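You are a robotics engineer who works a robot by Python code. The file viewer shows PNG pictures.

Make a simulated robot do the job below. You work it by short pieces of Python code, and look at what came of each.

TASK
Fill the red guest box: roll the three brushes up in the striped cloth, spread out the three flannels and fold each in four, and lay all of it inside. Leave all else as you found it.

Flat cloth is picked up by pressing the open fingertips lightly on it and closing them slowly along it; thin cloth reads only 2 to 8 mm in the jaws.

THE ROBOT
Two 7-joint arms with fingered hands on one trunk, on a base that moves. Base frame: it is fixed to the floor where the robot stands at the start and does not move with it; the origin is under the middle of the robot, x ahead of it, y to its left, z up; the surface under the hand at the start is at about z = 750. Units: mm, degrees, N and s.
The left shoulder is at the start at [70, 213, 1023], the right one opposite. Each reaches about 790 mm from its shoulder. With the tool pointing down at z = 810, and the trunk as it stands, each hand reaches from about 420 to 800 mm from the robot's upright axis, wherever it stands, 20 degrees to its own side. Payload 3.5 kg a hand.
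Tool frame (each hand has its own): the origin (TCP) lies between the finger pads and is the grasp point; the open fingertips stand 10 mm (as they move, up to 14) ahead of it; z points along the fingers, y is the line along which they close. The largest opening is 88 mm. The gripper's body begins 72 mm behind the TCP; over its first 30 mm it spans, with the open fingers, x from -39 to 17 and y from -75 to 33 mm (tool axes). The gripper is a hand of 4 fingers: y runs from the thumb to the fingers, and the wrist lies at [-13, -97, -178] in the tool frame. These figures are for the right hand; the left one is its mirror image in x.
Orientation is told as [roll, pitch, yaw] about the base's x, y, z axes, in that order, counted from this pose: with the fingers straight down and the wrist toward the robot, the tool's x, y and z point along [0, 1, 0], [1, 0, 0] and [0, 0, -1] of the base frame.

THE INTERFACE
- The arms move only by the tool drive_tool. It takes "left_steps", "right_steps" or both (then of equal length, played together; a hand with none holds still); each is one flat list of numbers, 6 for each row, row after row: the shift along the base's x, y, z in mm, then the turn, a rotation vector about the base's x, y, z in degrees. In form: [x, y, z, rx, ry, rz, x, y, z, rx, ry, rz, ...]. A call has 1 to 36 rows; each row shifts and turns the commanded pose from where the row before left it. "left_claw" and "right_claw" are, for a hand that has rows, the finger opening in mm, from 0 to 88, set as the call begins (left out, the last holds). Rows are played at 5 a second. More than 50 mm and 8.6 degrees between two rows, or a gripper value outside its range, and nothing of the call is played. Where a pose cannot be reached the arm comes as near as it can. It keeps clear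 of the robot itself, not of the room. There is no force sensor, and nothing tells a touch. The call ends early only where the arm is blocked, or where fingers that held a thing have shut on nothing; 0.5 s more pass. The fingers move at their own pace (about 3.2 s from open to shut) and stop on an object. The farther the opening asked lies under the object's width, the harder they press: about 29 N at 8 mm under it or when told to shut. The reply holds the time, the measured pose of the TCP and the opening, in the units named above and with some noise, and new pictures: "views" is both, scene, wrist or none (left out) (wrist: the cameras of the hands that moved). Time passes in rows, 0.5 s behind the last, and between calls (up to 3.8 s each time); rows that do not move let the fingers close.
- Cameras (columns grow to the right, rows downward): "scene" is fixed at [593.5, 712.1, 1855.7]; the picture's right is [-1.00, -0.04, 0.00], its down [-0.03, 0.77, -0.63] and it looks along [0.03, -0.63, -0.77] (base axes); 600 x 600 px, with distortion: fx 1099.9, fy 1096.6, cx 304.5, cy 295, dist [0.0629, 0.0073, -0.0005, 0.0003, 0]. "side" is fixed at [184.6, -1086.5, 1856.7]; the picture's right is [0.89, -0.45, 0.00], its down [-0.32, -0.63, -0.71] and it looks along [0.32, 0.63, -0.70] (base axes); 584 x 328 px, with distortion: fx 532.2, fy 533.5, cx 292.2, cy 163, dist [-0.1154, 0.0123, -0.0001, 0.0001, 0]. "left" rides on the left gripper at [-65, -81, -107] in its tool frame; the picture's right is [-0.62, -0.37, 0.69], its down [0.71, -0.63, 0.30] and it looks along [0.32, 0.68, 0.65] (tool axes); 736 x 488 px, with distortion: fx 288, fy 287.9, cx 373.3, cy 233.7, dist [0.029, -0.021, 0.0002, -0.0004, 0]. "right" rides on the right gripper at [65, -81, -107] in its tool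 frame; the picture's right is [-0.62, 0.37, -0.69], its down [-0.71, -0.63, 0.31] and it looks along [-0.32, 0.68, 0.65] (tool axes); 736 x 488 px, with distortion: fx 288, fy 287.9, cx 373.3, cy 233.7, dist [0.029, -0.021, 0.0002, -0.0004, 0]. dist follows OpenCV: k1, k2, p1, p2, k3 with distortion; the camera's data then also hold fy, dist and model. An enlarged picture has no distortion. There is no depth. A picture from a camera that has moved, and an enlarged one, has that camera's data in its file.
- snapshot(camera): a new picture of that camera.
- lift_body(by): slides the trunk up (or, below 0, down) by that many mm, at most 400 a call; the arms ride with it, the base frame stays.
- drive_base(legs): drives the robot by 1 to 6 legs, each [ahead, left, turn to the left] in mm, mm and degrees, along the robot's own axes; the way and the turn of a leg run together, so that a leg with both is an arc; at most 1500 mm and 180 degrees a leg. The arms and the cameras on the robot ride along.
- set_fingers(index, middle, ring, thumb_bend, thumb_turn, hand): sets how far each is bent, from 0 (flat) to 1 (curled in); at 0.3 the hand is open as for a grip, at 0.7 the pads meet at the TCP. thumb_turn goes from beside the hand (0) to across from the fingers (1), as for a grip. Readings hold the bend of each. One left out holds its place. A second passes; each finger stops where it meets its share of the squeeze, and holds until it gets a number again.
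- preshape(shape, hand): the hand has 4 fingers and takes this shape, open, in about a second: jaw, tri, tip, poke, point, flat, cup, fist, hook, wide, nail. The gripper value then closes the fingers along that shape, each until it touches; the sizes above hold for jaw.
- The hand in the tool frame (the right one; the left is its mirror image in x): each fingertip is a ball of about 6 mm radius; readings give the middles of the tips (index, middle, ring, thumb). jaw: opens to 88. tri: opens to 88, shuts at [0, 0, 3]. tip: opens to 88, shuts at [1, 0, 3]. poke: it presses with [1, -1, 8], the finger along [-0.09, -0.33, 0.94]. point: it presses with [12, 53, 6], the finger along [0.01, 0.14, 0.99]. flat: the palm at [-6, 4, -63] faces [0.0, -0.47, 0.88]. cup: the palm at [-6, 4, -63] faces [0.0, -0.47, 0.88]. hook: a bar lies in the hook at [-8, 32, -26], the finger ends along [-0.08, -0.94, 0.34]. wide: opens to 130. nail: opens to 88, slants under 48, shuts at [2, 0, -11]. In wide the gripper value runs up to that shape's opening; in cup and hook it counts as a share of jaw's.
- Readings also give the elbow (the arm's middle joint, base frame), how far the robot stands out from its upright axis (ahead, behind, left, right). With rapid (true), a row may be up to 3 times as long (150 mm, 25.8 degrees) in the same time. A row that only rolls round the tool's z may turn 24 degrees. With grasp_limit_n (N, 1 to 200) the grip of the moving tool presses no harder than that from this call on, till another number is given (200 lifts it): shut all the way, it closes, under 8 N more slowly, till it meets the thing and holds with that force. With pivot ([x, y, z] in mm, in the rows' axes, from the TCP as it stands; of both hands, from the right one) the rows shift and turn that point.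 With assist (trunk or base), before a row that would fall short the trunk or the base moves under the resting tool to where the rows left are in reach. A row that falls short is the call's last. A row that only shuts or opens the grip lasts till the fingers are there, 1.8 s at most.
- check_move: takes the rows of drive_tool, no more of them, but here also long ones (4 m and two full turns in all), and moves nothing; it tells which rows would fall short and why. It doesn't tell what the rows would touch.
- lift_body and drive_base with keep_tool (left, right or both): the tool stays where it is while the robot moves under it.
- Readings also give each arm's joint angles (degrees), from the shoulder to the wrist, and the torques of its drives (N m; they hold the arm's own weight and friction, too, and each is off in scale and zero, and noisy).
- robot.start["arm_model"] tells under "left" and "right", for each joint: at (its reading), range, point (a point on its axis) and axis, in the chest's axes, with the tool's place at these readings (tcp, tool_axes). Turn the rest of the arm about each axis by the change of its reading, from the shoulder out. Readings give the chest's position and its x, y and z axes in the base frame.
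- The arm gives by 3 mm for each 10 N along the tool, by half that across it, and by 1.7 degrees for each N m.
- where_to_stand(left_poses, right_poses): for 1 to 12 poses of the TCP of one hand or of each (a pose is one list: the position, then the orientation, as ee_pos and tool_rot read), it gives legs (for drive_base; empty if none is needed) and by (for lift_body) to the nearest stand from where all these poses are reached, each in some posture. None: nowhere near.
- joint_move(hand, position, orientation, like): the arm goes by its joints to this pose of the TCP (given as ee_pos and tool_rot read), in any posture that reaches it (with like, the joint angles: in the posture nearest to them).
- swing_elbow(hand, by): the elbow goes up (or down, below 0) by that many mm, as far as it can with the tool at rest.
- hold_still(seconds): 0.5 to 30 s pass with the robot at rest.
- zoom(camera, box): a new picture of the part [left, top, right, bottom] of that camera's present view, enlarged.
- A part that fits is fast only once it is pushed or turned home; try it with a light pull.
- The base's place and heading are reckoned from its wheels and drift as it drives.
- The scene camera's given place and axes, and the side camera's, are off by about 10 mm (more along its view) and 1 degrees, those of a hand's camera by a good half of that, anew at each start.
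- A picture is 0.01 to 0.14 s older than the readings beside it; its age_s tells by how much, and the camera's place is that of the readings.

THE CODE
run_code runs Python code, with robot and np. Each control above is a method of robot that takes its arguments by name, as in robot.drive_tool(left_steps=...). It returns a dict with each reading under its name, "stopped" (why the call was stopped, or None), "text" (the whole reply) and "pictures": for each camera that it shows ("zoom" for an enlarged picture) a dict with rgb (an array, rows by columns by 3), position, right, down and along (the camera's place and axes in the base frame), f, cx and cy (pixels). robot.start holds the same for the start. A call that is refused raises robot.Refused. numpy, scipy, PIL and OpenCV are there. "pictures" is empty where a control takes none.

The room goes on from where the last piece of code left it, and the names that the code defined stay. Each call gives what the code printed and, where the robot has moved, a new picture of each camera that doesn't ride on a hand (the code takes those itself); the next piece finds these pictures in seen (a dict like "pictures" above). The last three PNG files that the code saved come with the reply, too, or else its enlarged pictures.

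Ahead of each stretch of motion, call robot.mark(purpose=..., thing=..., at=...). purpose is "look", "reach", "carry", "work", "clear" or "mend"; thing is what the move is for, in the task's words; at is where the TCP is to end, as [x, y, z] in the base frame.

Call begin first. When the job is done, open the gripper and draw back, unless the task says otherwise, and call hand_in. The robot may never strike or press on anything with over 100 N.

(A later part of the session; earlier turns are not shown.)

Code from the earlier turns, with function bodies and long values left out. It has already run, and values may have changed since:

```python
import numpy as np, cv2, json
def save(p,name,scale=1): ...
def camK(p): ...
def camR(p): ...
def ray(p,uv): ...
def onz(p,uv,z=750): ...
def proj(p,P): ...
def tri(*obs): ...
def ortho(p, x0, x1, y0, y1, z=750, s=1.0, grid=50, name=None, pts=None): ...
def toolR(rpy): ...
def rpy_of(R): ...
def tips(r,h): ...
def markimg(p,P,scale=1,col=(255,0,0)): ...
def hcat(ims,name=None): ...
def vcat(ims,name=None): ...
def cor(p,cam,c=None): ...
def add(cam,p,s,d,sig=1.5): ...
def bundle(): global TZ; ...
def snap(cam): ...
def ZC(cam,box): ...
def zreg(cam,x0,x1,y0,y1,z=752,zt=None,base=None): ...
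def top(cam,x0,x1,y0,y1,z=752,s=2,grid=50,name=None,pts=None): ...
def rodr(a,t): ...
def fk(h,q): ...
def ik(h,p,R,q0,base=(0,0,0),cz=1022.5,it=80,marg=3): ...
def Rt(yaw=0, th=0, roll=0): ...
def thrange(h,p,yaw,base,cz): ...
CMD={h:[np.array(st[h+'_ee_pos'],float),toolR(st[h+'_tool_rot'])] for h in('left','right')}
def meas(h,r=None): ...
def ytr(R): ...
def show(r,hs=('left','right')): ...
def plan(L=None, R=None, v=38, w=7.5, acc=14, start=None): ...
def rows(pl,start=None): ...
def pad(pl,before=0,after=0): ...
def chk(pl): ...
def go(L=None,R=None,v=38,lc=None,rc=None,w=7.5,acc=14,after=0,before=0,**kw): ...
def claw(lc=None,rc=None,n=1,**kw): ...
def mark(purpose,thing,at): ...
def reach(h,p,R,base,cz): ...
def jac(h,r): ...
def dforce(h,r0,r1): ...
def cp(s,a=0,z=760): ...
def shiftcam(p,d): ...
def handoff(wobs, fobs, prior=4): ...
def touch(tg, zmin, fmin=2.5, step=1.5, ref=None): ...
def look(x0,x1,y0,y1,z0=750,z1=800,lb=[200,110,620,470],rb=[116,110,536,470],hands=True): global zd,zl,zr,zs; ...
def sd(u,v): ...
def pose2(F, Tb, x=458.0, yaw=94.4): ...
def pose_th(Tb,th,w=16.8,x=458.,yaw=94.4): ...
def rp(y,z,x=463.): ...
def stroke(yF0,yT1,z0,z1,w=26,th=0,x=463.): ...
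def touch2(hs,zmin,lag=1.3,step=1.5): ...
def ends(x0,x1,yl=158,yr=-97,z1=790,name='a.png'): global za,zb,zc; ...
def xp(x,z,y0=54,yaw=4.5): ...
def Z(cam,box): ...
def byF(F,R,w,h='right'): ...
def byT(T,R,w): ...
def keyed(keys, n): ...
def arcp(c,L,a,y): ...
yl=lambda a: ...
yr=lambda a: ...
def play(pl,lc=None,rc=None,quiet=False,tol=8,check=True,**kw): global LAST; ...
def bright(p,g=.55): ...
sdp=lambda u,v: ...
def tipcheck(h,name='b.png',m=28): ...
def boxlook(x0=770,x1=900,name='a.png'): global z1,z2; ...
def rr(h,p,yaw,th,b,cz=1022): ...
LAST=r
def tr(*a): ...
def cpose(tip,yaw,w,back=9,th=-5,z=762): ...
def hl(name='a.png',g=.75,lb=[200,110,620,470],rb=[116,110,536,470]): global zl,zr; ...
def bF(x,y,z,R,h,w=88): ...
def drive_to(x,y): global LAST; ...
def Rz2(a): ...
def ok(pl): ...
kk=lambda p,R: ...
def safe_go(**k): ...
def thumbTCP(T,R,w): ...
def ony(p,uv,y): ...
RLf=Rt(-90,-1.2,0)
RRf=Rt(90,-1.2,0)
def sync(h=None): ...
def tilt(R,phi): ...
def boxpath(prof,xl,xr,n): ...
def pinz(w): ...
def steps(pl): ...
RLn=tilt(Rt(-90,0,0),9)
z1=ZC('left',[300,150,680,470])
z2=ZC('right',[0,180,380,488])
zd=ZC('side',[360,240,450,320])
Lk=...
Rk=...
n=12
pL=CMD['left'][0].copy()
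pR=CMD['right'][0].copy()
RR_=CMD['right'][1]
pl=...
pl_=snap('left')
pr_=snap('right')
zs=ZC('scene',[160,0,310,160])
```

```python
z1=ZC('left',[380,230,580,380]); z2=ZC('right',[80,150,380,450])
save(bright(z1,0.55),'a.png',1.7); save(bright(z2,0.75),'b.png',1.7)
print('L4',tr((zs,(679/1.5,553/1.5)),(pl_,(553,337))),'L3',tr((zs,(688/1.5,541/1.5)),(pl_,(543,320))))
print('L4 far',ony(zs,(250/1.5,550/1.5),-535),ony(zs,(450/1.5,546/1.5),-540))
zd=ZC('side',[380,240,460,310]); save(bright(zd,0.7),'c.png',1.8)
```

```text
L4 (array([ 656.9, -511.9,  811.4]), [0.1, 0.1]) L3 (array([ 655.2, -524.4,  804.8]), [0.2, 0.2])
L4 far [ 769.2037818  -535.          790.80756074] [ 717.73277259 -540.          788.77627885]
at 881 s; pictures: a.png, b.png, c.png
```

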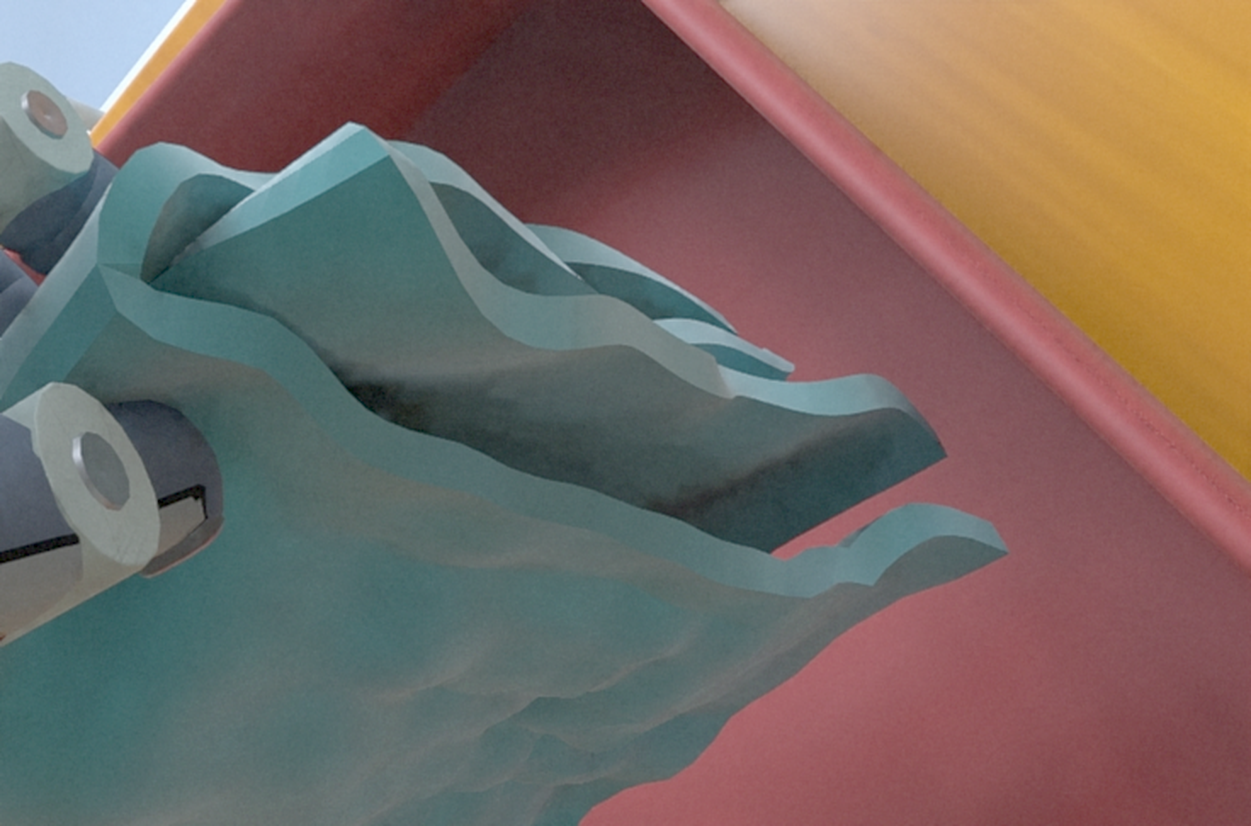

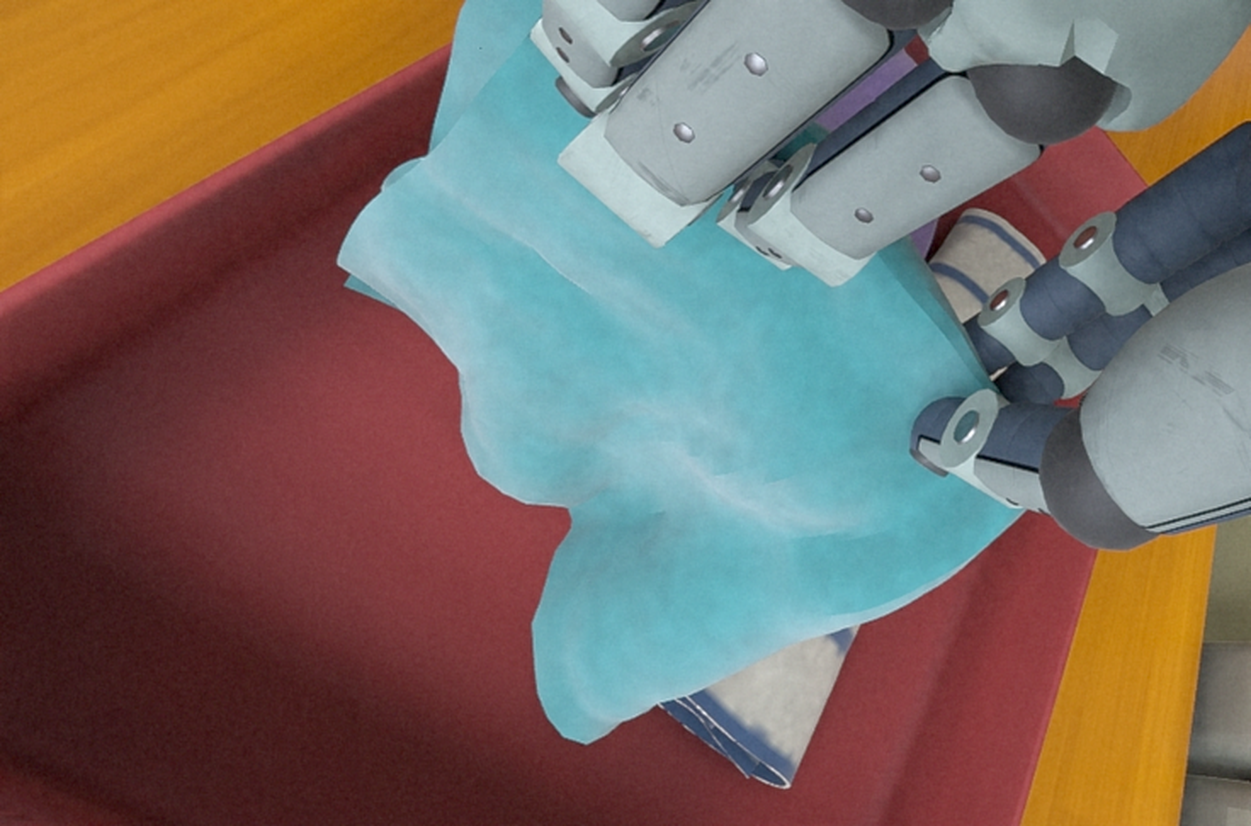

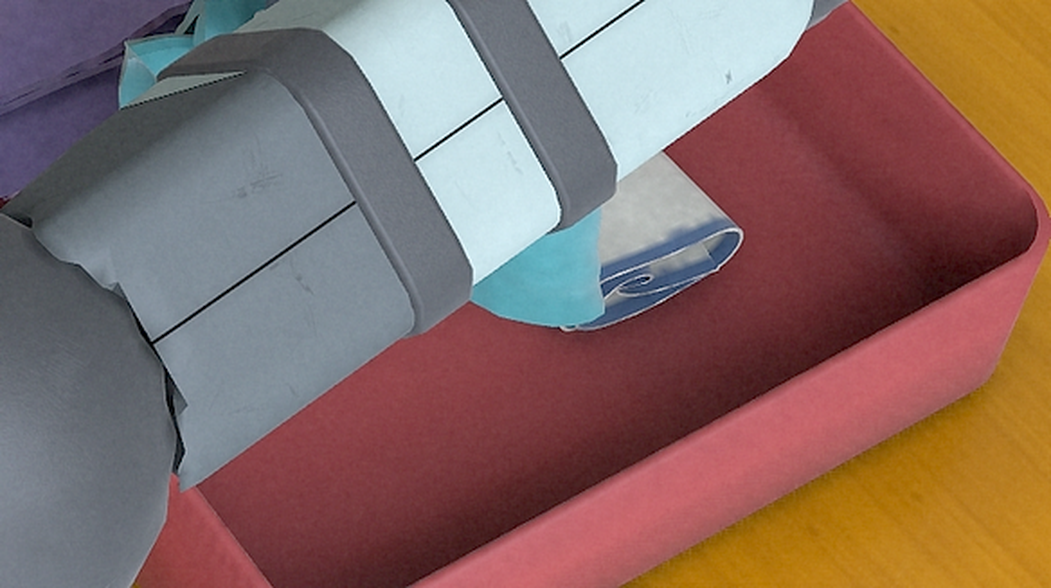

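```python
print('L1',tr((z2,(338/1.7,262/1.7)),(z1,(793/1.7,370/1.7))),'L2',tr((z2,(346/1.7,286/1.7)),(z1,(793/1.7,370/1.7))))
print('G',tr((z2,(585/1.7,742/1.7)),(zd,(595/1.8,324/1.8))))
```

```text
L1 (array([ 660.5, -557.4,  787.6]), [5.0, 5.0]) L2 (array([ 663.4, -559.4,  780. ]), [3.2, 3.2])
G (array([ 779. , -613.9,  799.4]), [0.7, 0.7])
at 881 s; pictures: none, as the robot has not moved
```

```python
for y0,ph in [(-400,-22),(-385,-26),(-370,-30),(-360,-34),(-350,-38)]:
    prof=[(5,0,-470,948,ph*0.45),(10,0,y0-4,940,ph),(12,0,y0,920,ph),(15,0,y0-30,893,ph),(19,0,-470,868,-20),(23,0,-535,828,-14),(26,0,-574,797,-11),(28,0,-588,785,-10)]
    pl=boxpath(prof,682,758,28); print(y0,ph,ok(pl))
```

```text
-400 -22 (True, 'every row is in reach')
-385 -26 (True, 'every row is in reach')
-370 -30 (False, 'right hand would fall short: row 11 (row 11: the arm is stretched; short by 10.0 mm and 0.0 degrees; another posture of the arm reaches the last pose; with assi')
-360 -34 (False, 'right hand would fall short: row 10 (row 10: the arm is stretched; short by 8.0 mm and 1.0 degrees; another posture of the arm reaches the last pose; with assis')
-350 -38 (False, 'right hand would fall short: row 10 (row 10: the arm is stretched; short by 12.0 mm and 2.0 degrees; another posture of the arm reaches the last pose; with assi')
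at 881 s; pictures: scene, side
```

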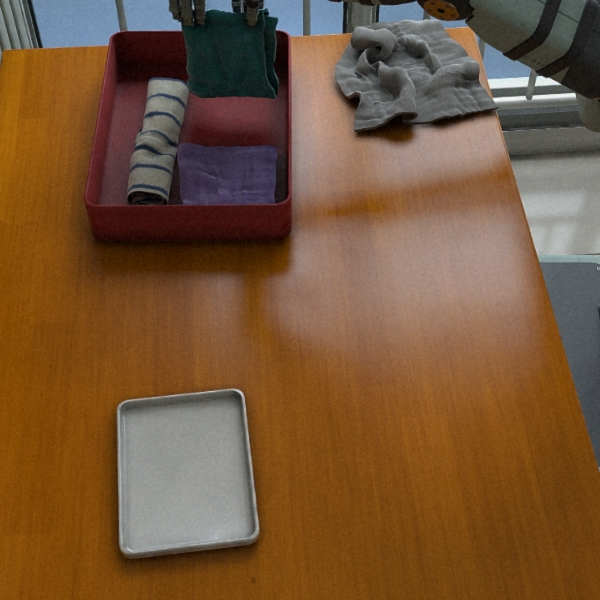

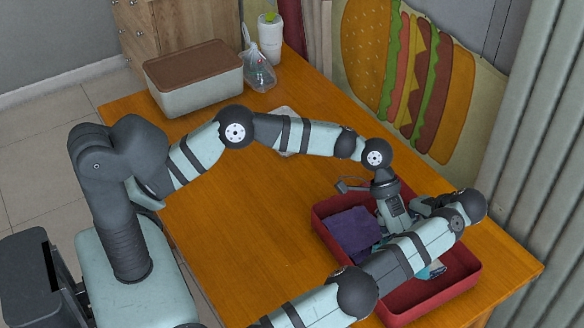

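```python
mark('mend','teal flannel, lay it anew',[758,-588,785])
prof=[(5,0,-470,946,-12),(10,0,-389,940,-26),(12,0,-385,926,-26)]
pl=boxpath(prof,682,758,12); print(ok(pl)); play(pl)
pl_=snap('left'); pr_=snap('right')
hcat([bright(pl_,0.6),bright(pr_,0.7)],'c.png')
zs=ZC('scene',[150,60,310,220]); save(bright(zs,0.55),'b.png',1.5)
zd=ZC('side',[310,180,440,290]); save(bright(zd,0.7),'a.png',1.8)
```

```text
(True, 'every row is in reach')
t 883.7 stopped: None base [123.7, -476.8, -0.1] chest [126.1, -476.8, 1023.5]
  left [ 682.2 -386.3  925.6] ytr [-90.2  24.7  -0.3] err [ 0.2 -1.3 -0.4] w 1.7 q [135, -4, 10, 67, -19, -65, -63]
  right [ 757.3 -384.   926.2] ytr [ 90.1 -27.3   0. ] err [-0.7 -0.   0.2] w 0.0 q [95, -6, 64, 16, -1, -71, -82]
at 885 s; pictures: scene, side, c.png, b.png, a.png
```

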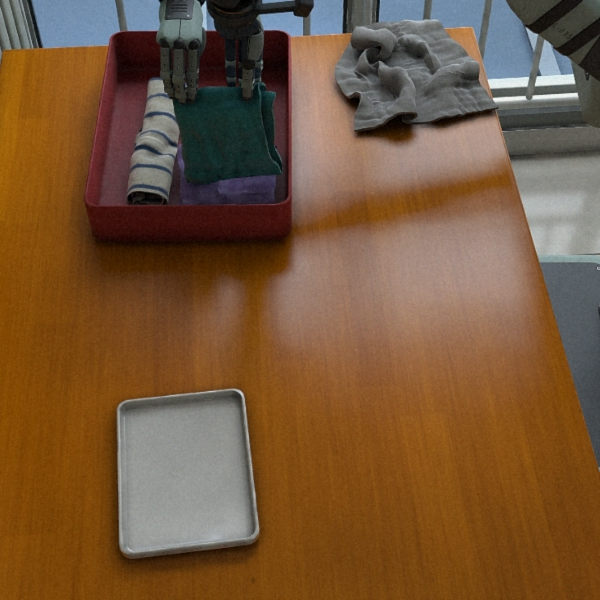

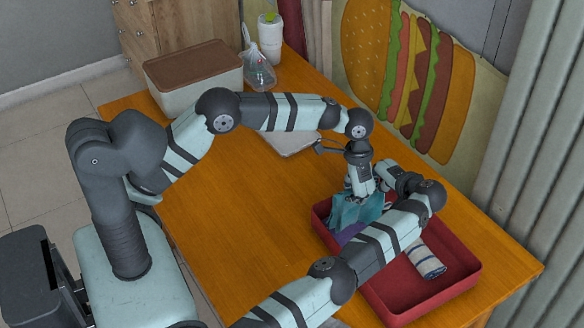

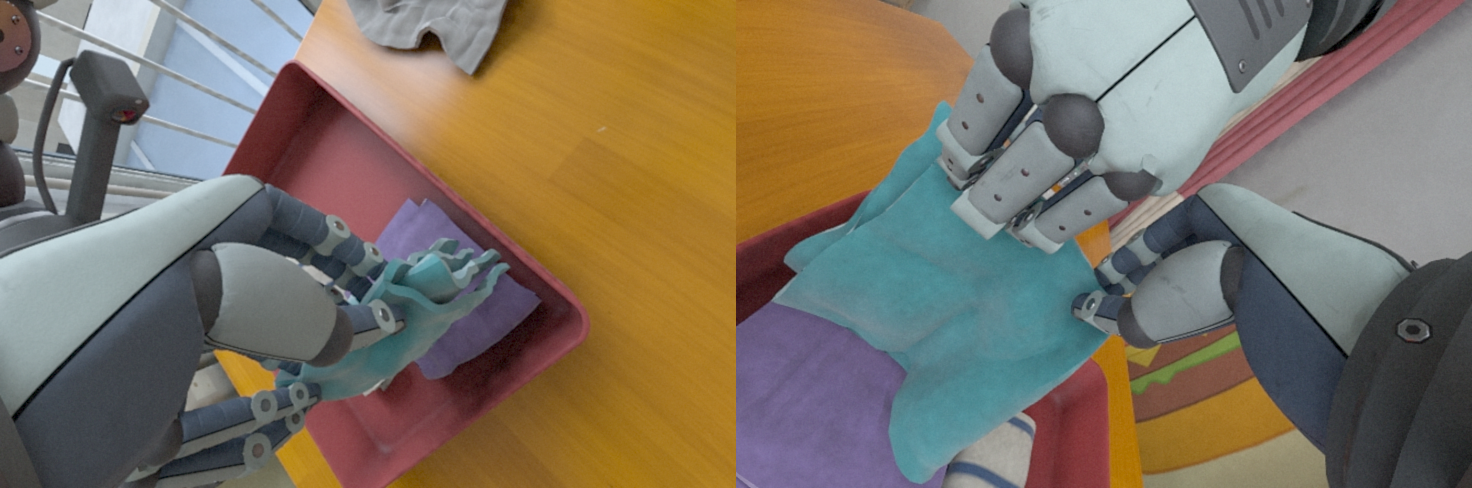

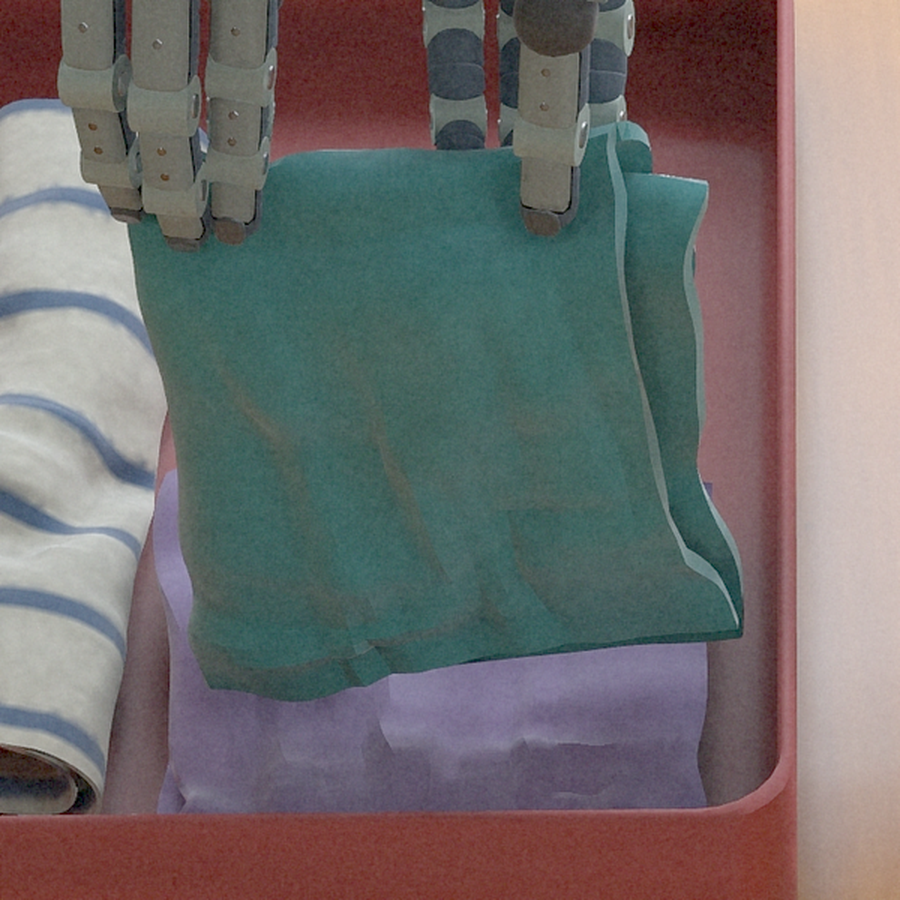

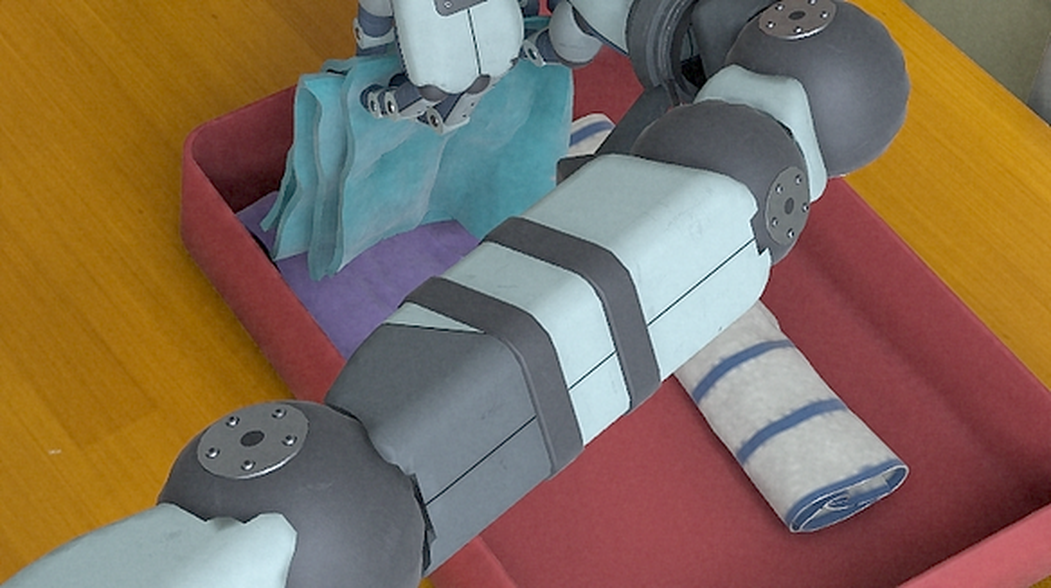

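```python
prof=[(3,0,-394,903,-26),(5,0,-420,892,-25),(9,1,-480,876,-20),(13,2,-538,836,-14),(16,2,-575,800,-11),(18,2,-590,786,-10)]
pl=boxpath(prof,682,758,18); print(ok(pl)); play(pl)
pl_=snap('left'); pr_=snap('right')
hcat([bright(pl_,0.6),bright(pr_,0.7)],'c.png')
zs=ZC('scene',[150,40,310,210]); save(bright(zs,0.55),'b.png',1.5)
zd=ZC('side',[310,190,450,310]); save(bright(zd,0.7),'a.png',1.8)
```

```text
(True, 'every row is in reach')
t 889.6 stopped: None base [123.7, -476.8, -0.1] chest [126.0, -477.8, 1022.8]
  left [ 684.1 -592.7  786. ] ytr [-89.8   8.9  -0.2] err [ 0.1 -2.7  0. ] w 0.0 q [107, -18, 23, 44, -15, -50, -55]
  right [ 759.2 -591.2  785.8] ytr [ 90.3 -11.5   0.3] err [-0.8 -2.2 -0.2] w 0.0 q [92, 14, 45, 29, -7, -73, -92]
at 890 s; pictures: scene, side, c.png, b.png, a.png
```

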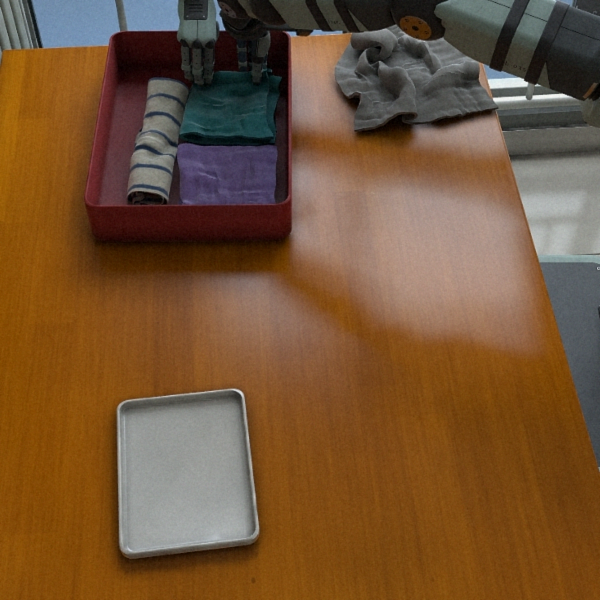

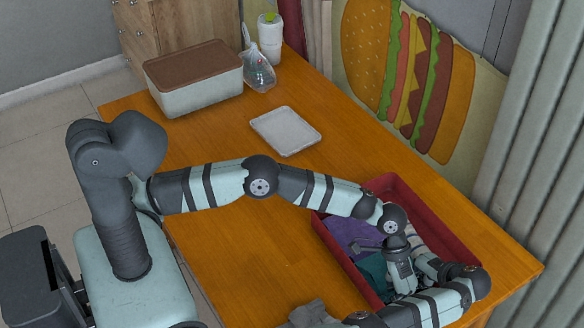

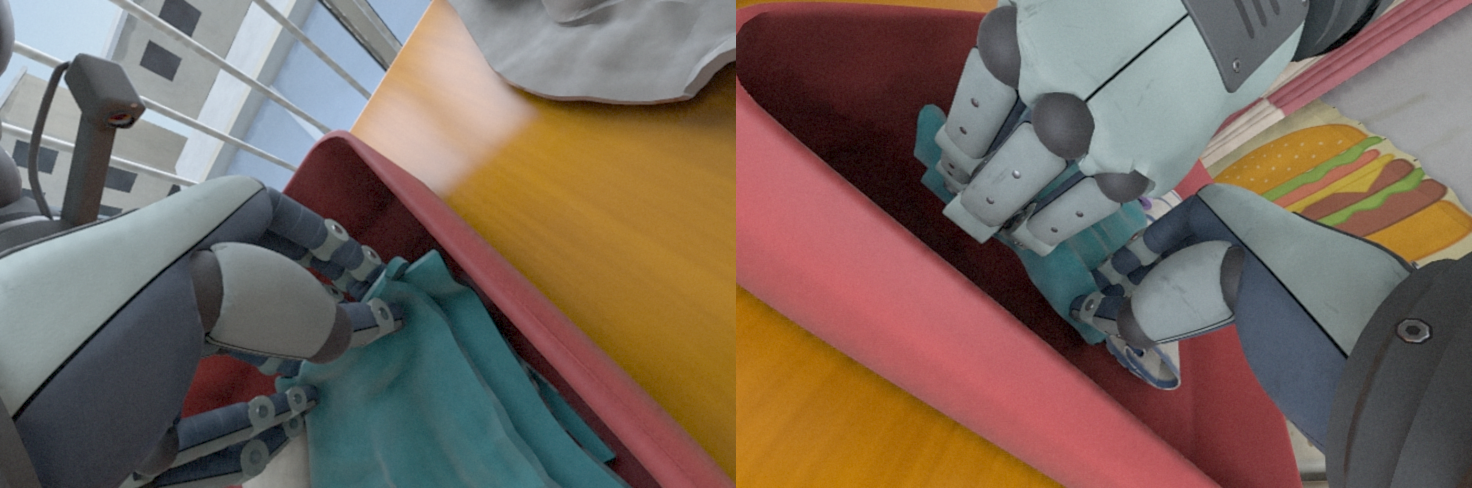

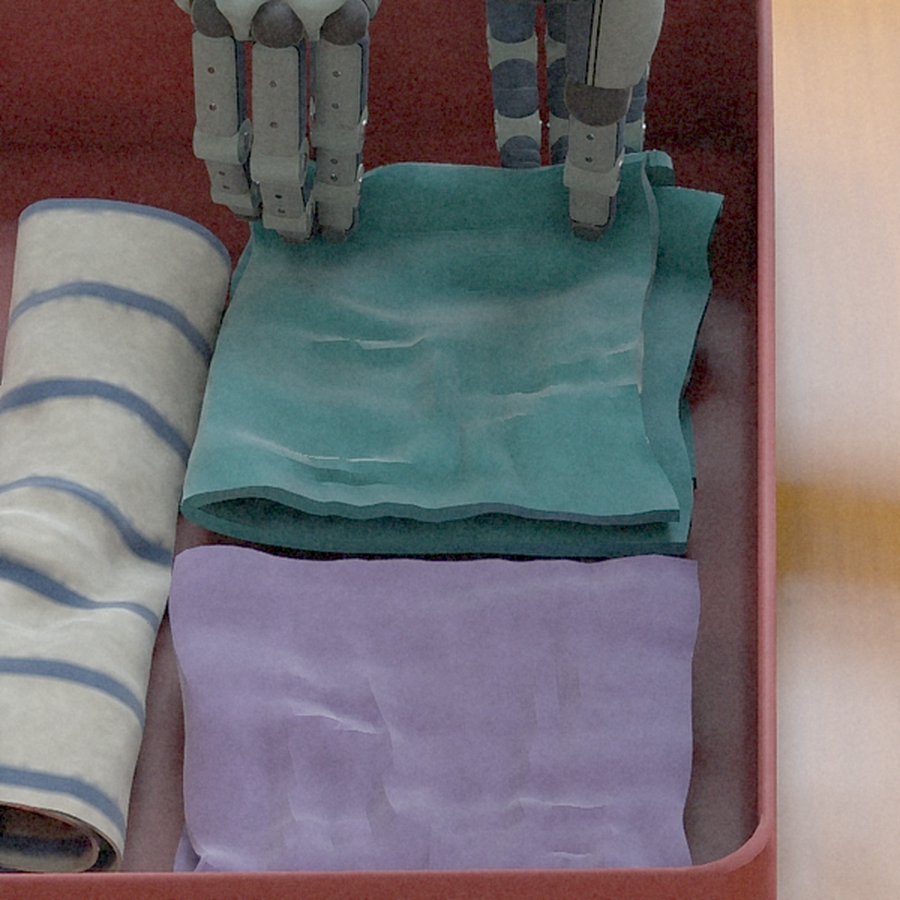

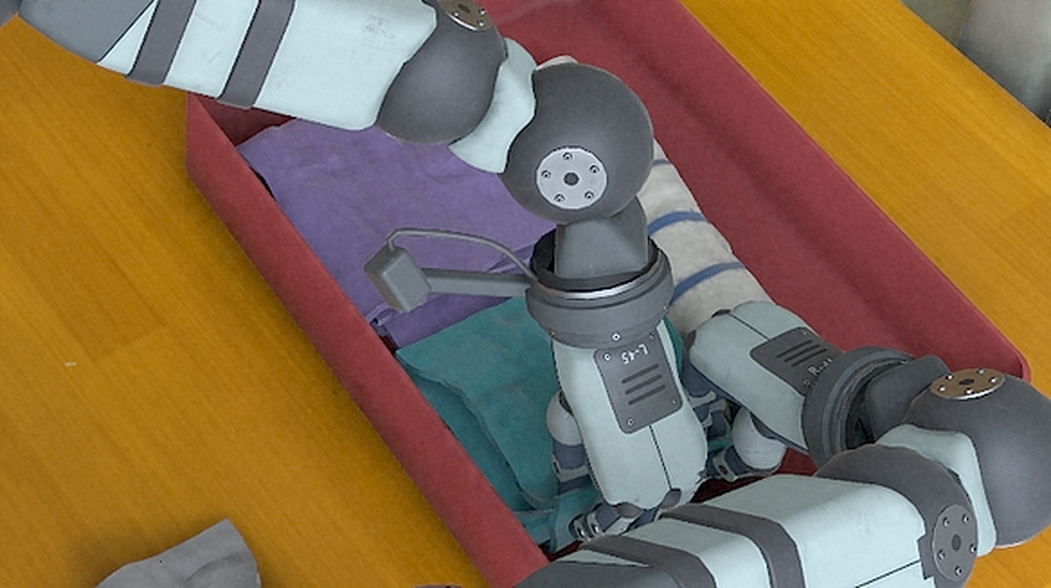

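```python
z1=ZC('left',[440,280,680,488]); save(bright(z1,0.5),'a.png',1.7)
z3=ZC('scene',[245,90,295,155]); save(bright(z3,0.45),'b.png',1.6)
print(tr((zs,(697/1.5,482/1.5)),(pl_,(615,462))))
print(tr((zs,(686/1.5,548/1.5)),(zd,(397/1.8,353/1.8))))
```

```text
(array([ 656.2, -497.7,  762.1]), [0.5, 0.5])
(array([ 661. , -472.7,  762.1]), [3.4, 3.4])
at 890 s; pictures: a.png, b.png
```

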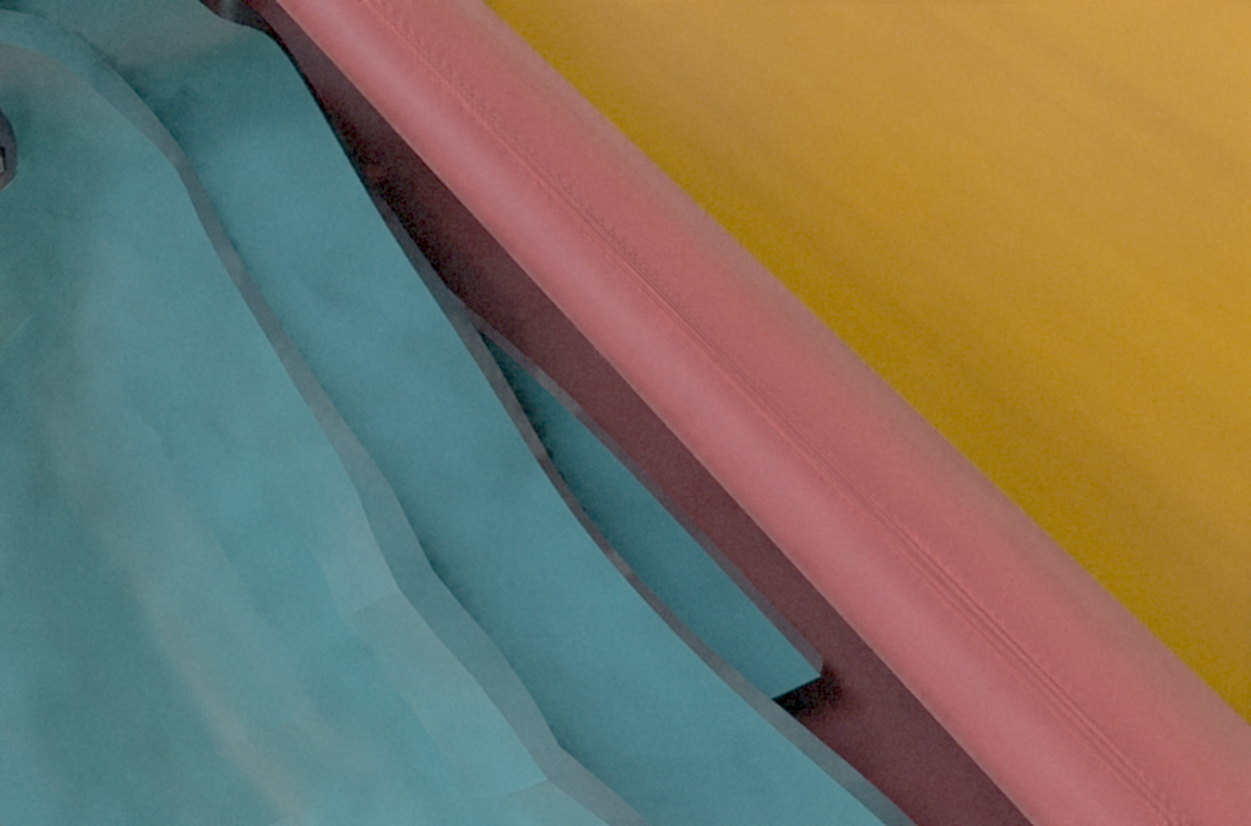

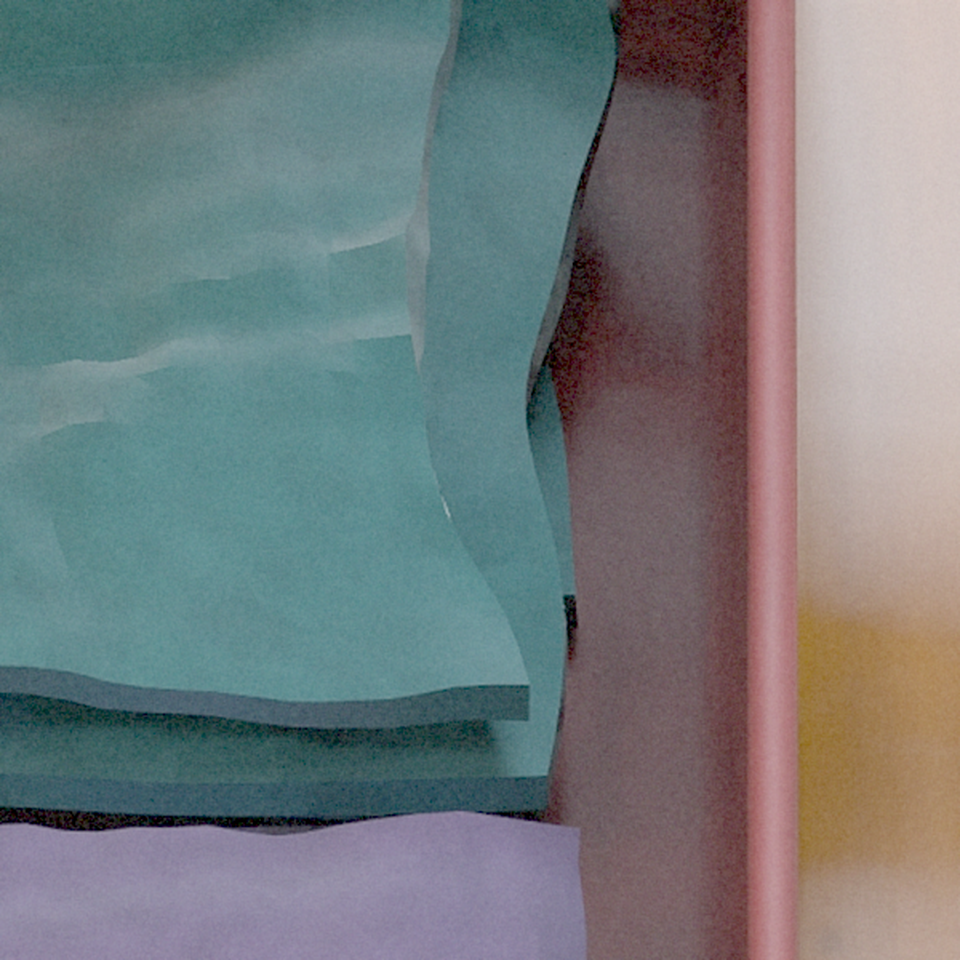

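```python
prof=[(3,2,-596,779,-8)]
play(boxpath(prof,682,758,3))
mark('clear','teal flannel',[760,-590,880])
prof=[(4,2,-596,781,-8),(7,2,-600,795,-7),(9,2,-604,812,-6),(13,2,-596,880,-2)]
pl=boxpath(prof,682,758,13); print(ok(pl)); play(pl,lc=28,rc=28,grasp_limit_n=200)
pl_=snap('left'); pr_=snap('right')
hcat([bright(pl_,0.6),bright(pr_,0.7)],'c.png')
zs=ZC('scene',[150,40,310,210]); save(bright(zs,0.55),'b.png',1.5)
```

```text
t 890.4 stopped: None base [123.7, -476.8, -0.1] chest [125.5, -477.4, 1022.8]
  left [ 684.2 -597.9  779.3] ytr [-89.9   6.9  -0.2] err [ 0.2 -1.9  0.3] w 0.0 q [105, -18, 23, 43, -15, -49, -55]
  right [ 759.6 -596.1  780.4] ytr [90.4 -9.6  0. ] err [-0.4 -1.1  1.4] w 0.0 q [92, 13, 44, 28, -7, -73, -92]
(True, 'every row is in reach')
t 895.0 stopped: None base [123.7, -476.8, -0.1] chest [126.2, -477.7, 1022.8]
  left [ 684.1 -596.9  880.2] ytr [-89.9   0.8   0. ] err [ 0.1 -0.9  0.2] w 27.8 q [117, -12, 30, 50, -20, -52, -51]
  right [ 760.9 -596.2  880.3] ytr [90.  -3.6  0.1] err [ 0.9 -1.2  0.3] w 27.3 q [107, 12, 38, 35, -4, -76, -86]
at 895 s; pictures: scene, side, c.png, b.png
```

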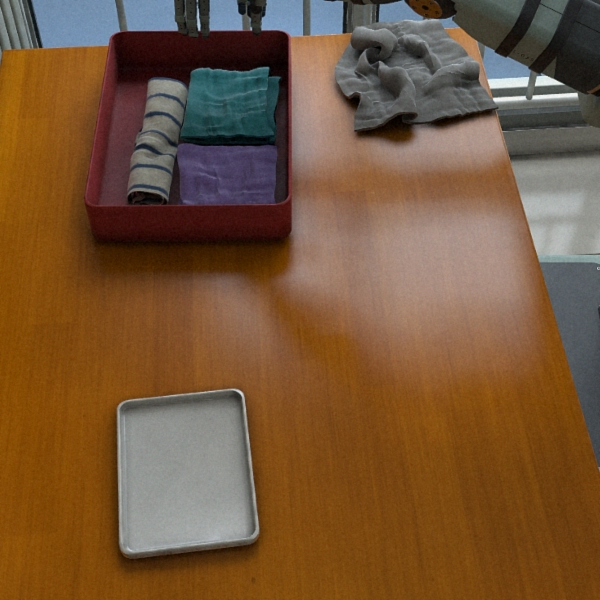

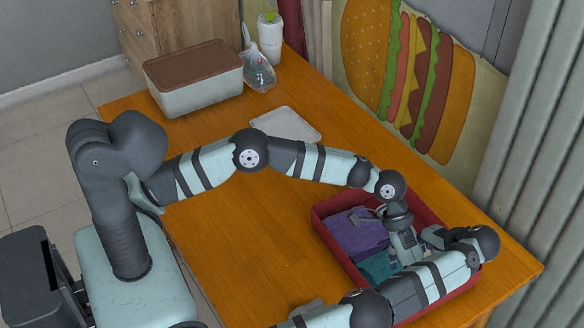

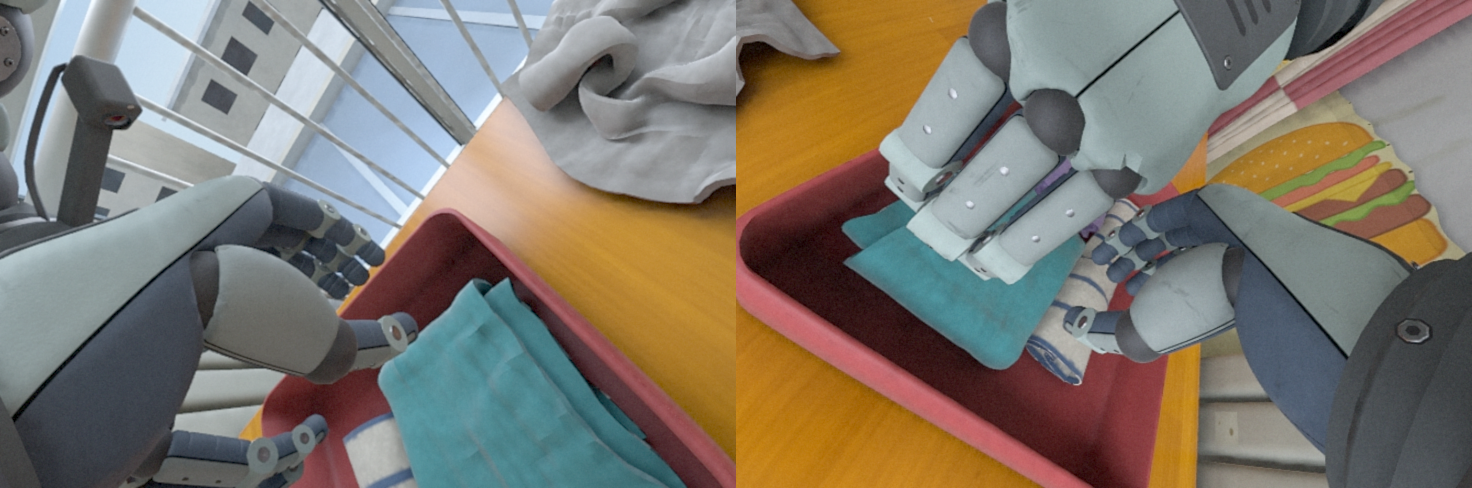

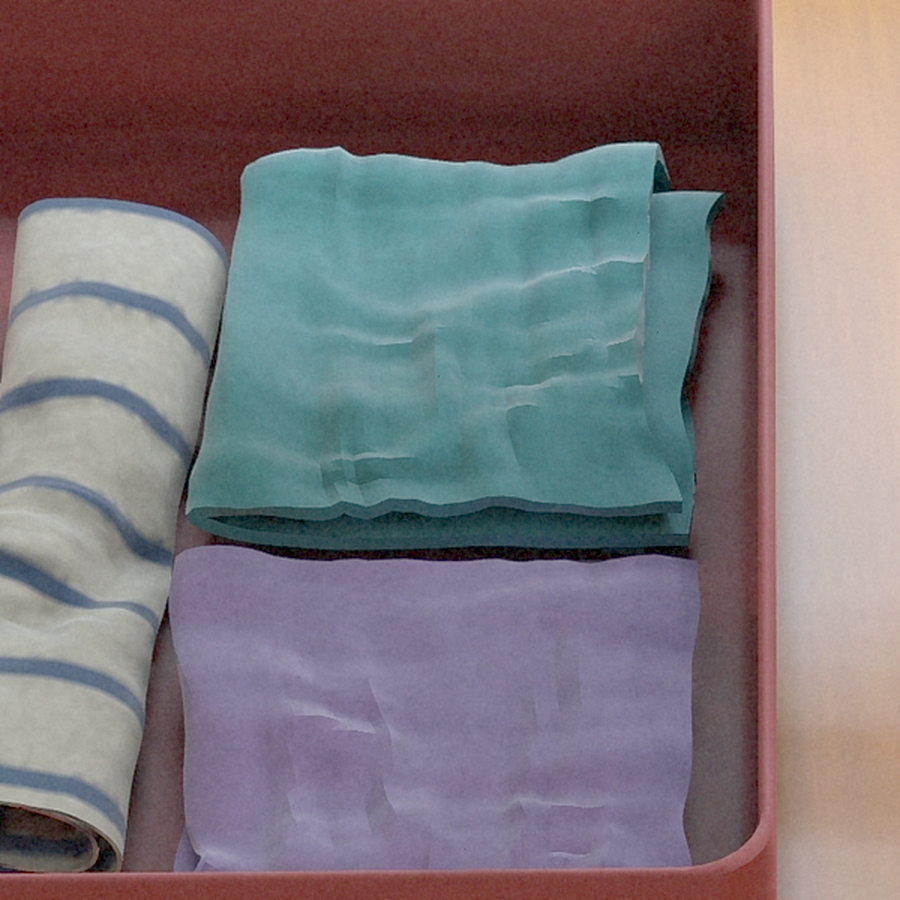

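```python
mark('reach','grey flannel, two corners',[530,-555,830])
drive_to(-53,-440)
print(CMD['left'][0],CMD['right'][0])
top('scene',290,620,-800,-480,z=757,s=2.6,grid=20).save('a.png')
pl_=snap('left'); pr_=snap('right')
hcat([bright(pl_,0.8),bright(pr_,0.8)],'c.png')
```

```text
t 897.2 stopped: None base [-53.5, -438.3, 0.0] chest [-50.0, -442.1, 1022.5]
  left [ 508.2 -562.5  879.3] ytr [-90.    0.8  -0.1] err [0. 0. 0.] w 27.8 q [117, -12, 30, 50, -20, -52, -51]
  right [ 584.7 -561.9  879.9] ytr [89.8 -3.2  0.1] err [0. 0. 0.] w 27.3 q [107, 12, 38, 35, -4, -76, -86]
[ 508.2 -562.5  879.3] [ 584.7 -561.9  879.9]
at 897 s; pictures: scene, side, a.png, c.png
```

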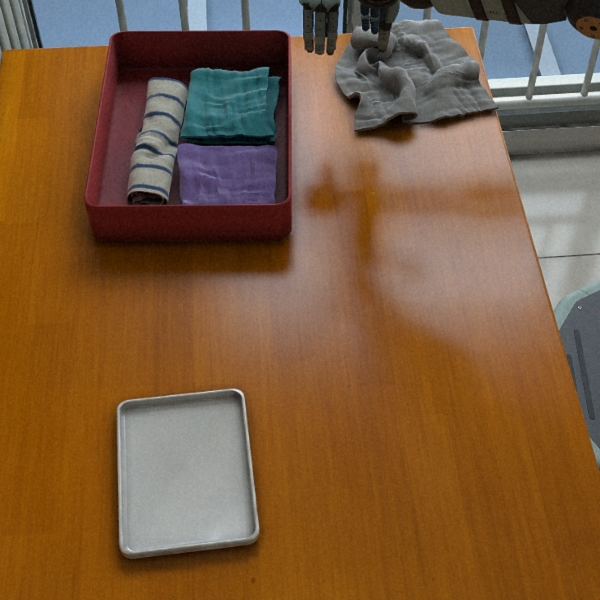

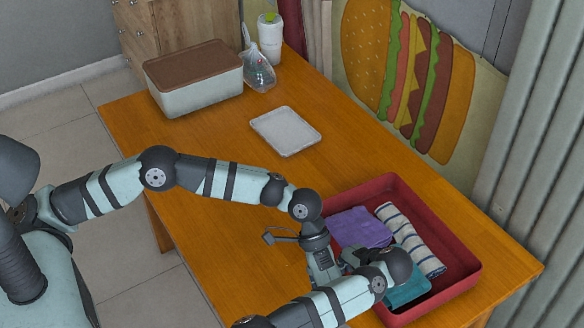

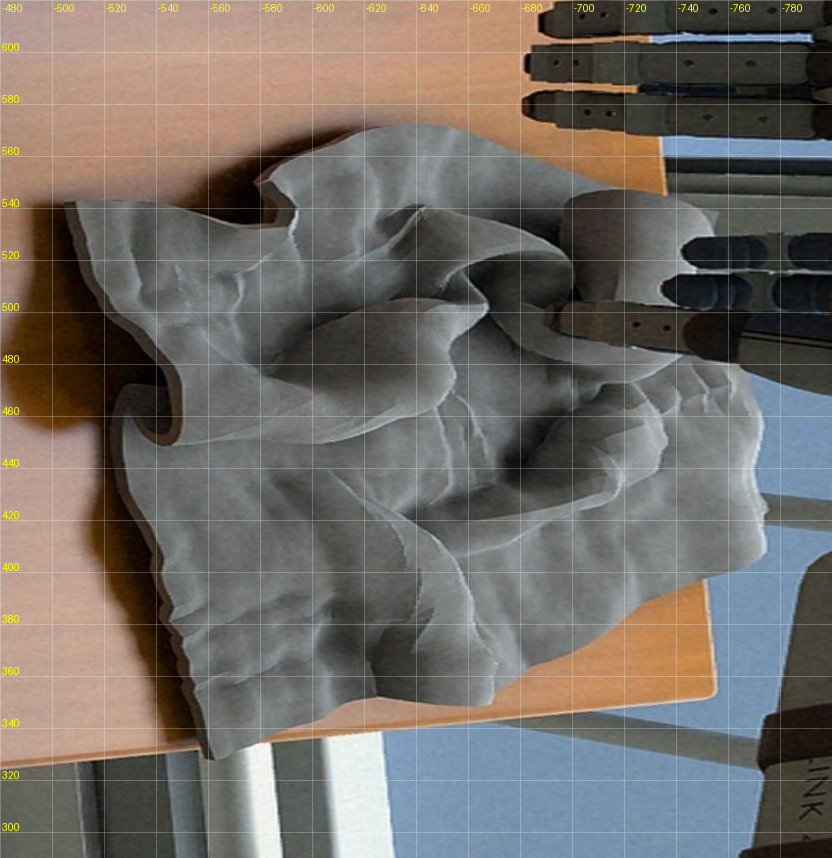

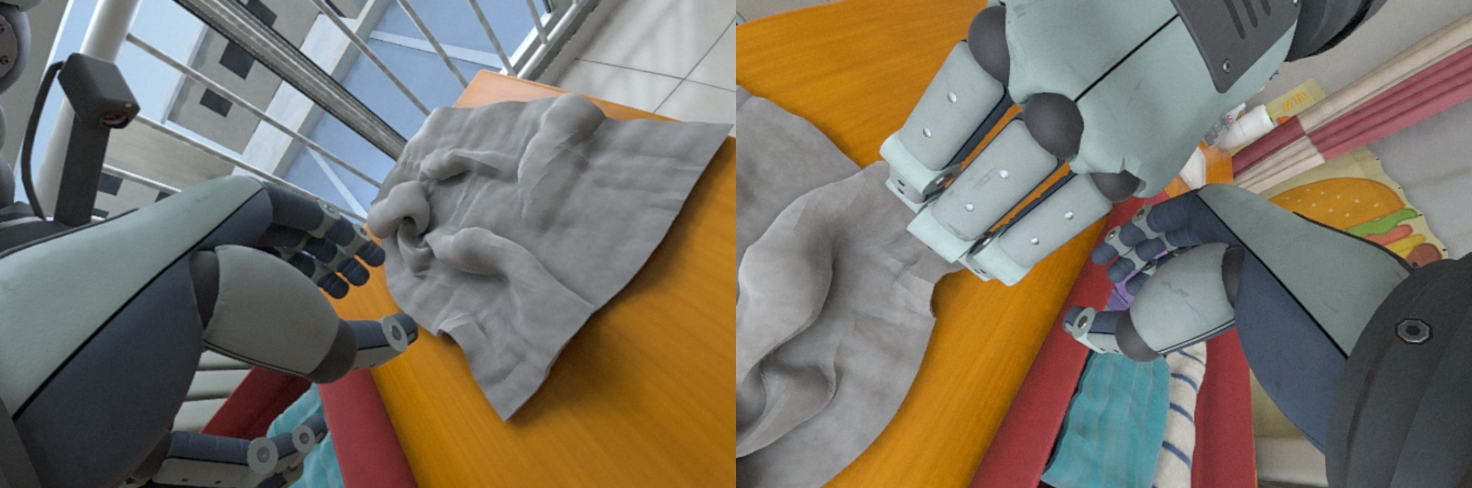

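```python
RLg=Rt(-98,-1.2,0)
for yr in (-40,-32,-25):
    RRg=Rt(yr,-1.2,0); n=24
    Lk=[(0,CMD['left'][0],CMD['left'][1]),(6,np.array([505,-530,875.]),Rt(-92,0,0)),(16,np.array([514,-540,850.]),RLg),(n,np.array([519,-552,805.]),RLg)]
    Rk=[(0,CMD['right'][0],CMD['right'][1]),(5,np.array([580,-650,885.]),Rt(76,0,0)),(13,np.array([470,-690,880.]),Rt(20,0,0)),(21,np.array([378,-605,835.]),Rt(yr+5,-1,0)),(n,np.array([369,-585,805.]),RRg)]
    pl={'left':keyed(Lk,n),'right':keyed(Rk,n)}
    o=ok(pl); print(yr,o)
    if o[0]: break
steps(pl)
```

```text
-40 (True, 'every row is in reach')
left max step 7.9 max turn 0.8
right max step 22.3 max turn 8.3
at 897 s; pictures: scene, side
```

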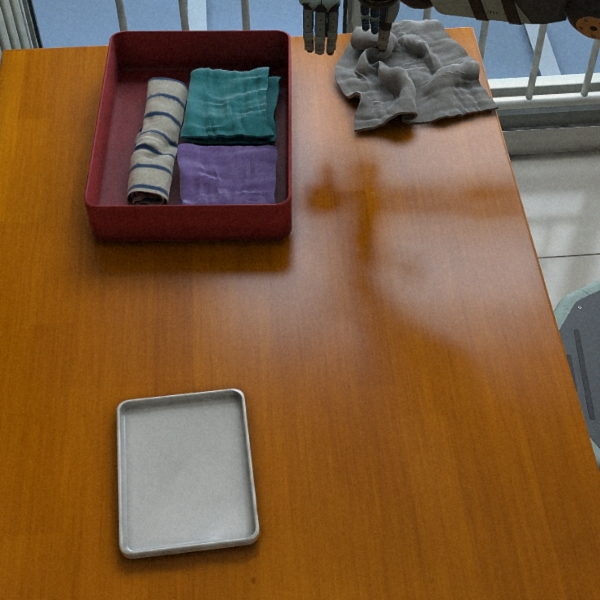

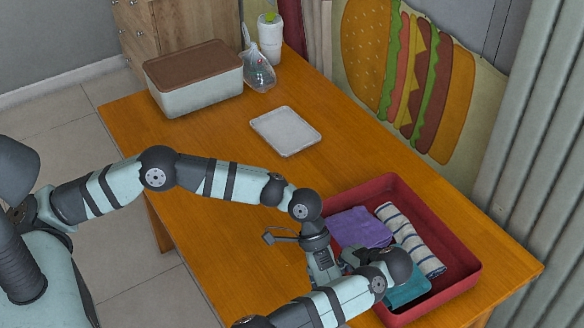

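```python
a=top('scene',280,950,-850,-200,z=752,s=1.3,grid=50)
b=top('side',280,950,-850,-200,z=752,s=1.3,grid=50)
hcat([a,b],'t.png')
```

```text
at 897 s; pictures: t.png
```

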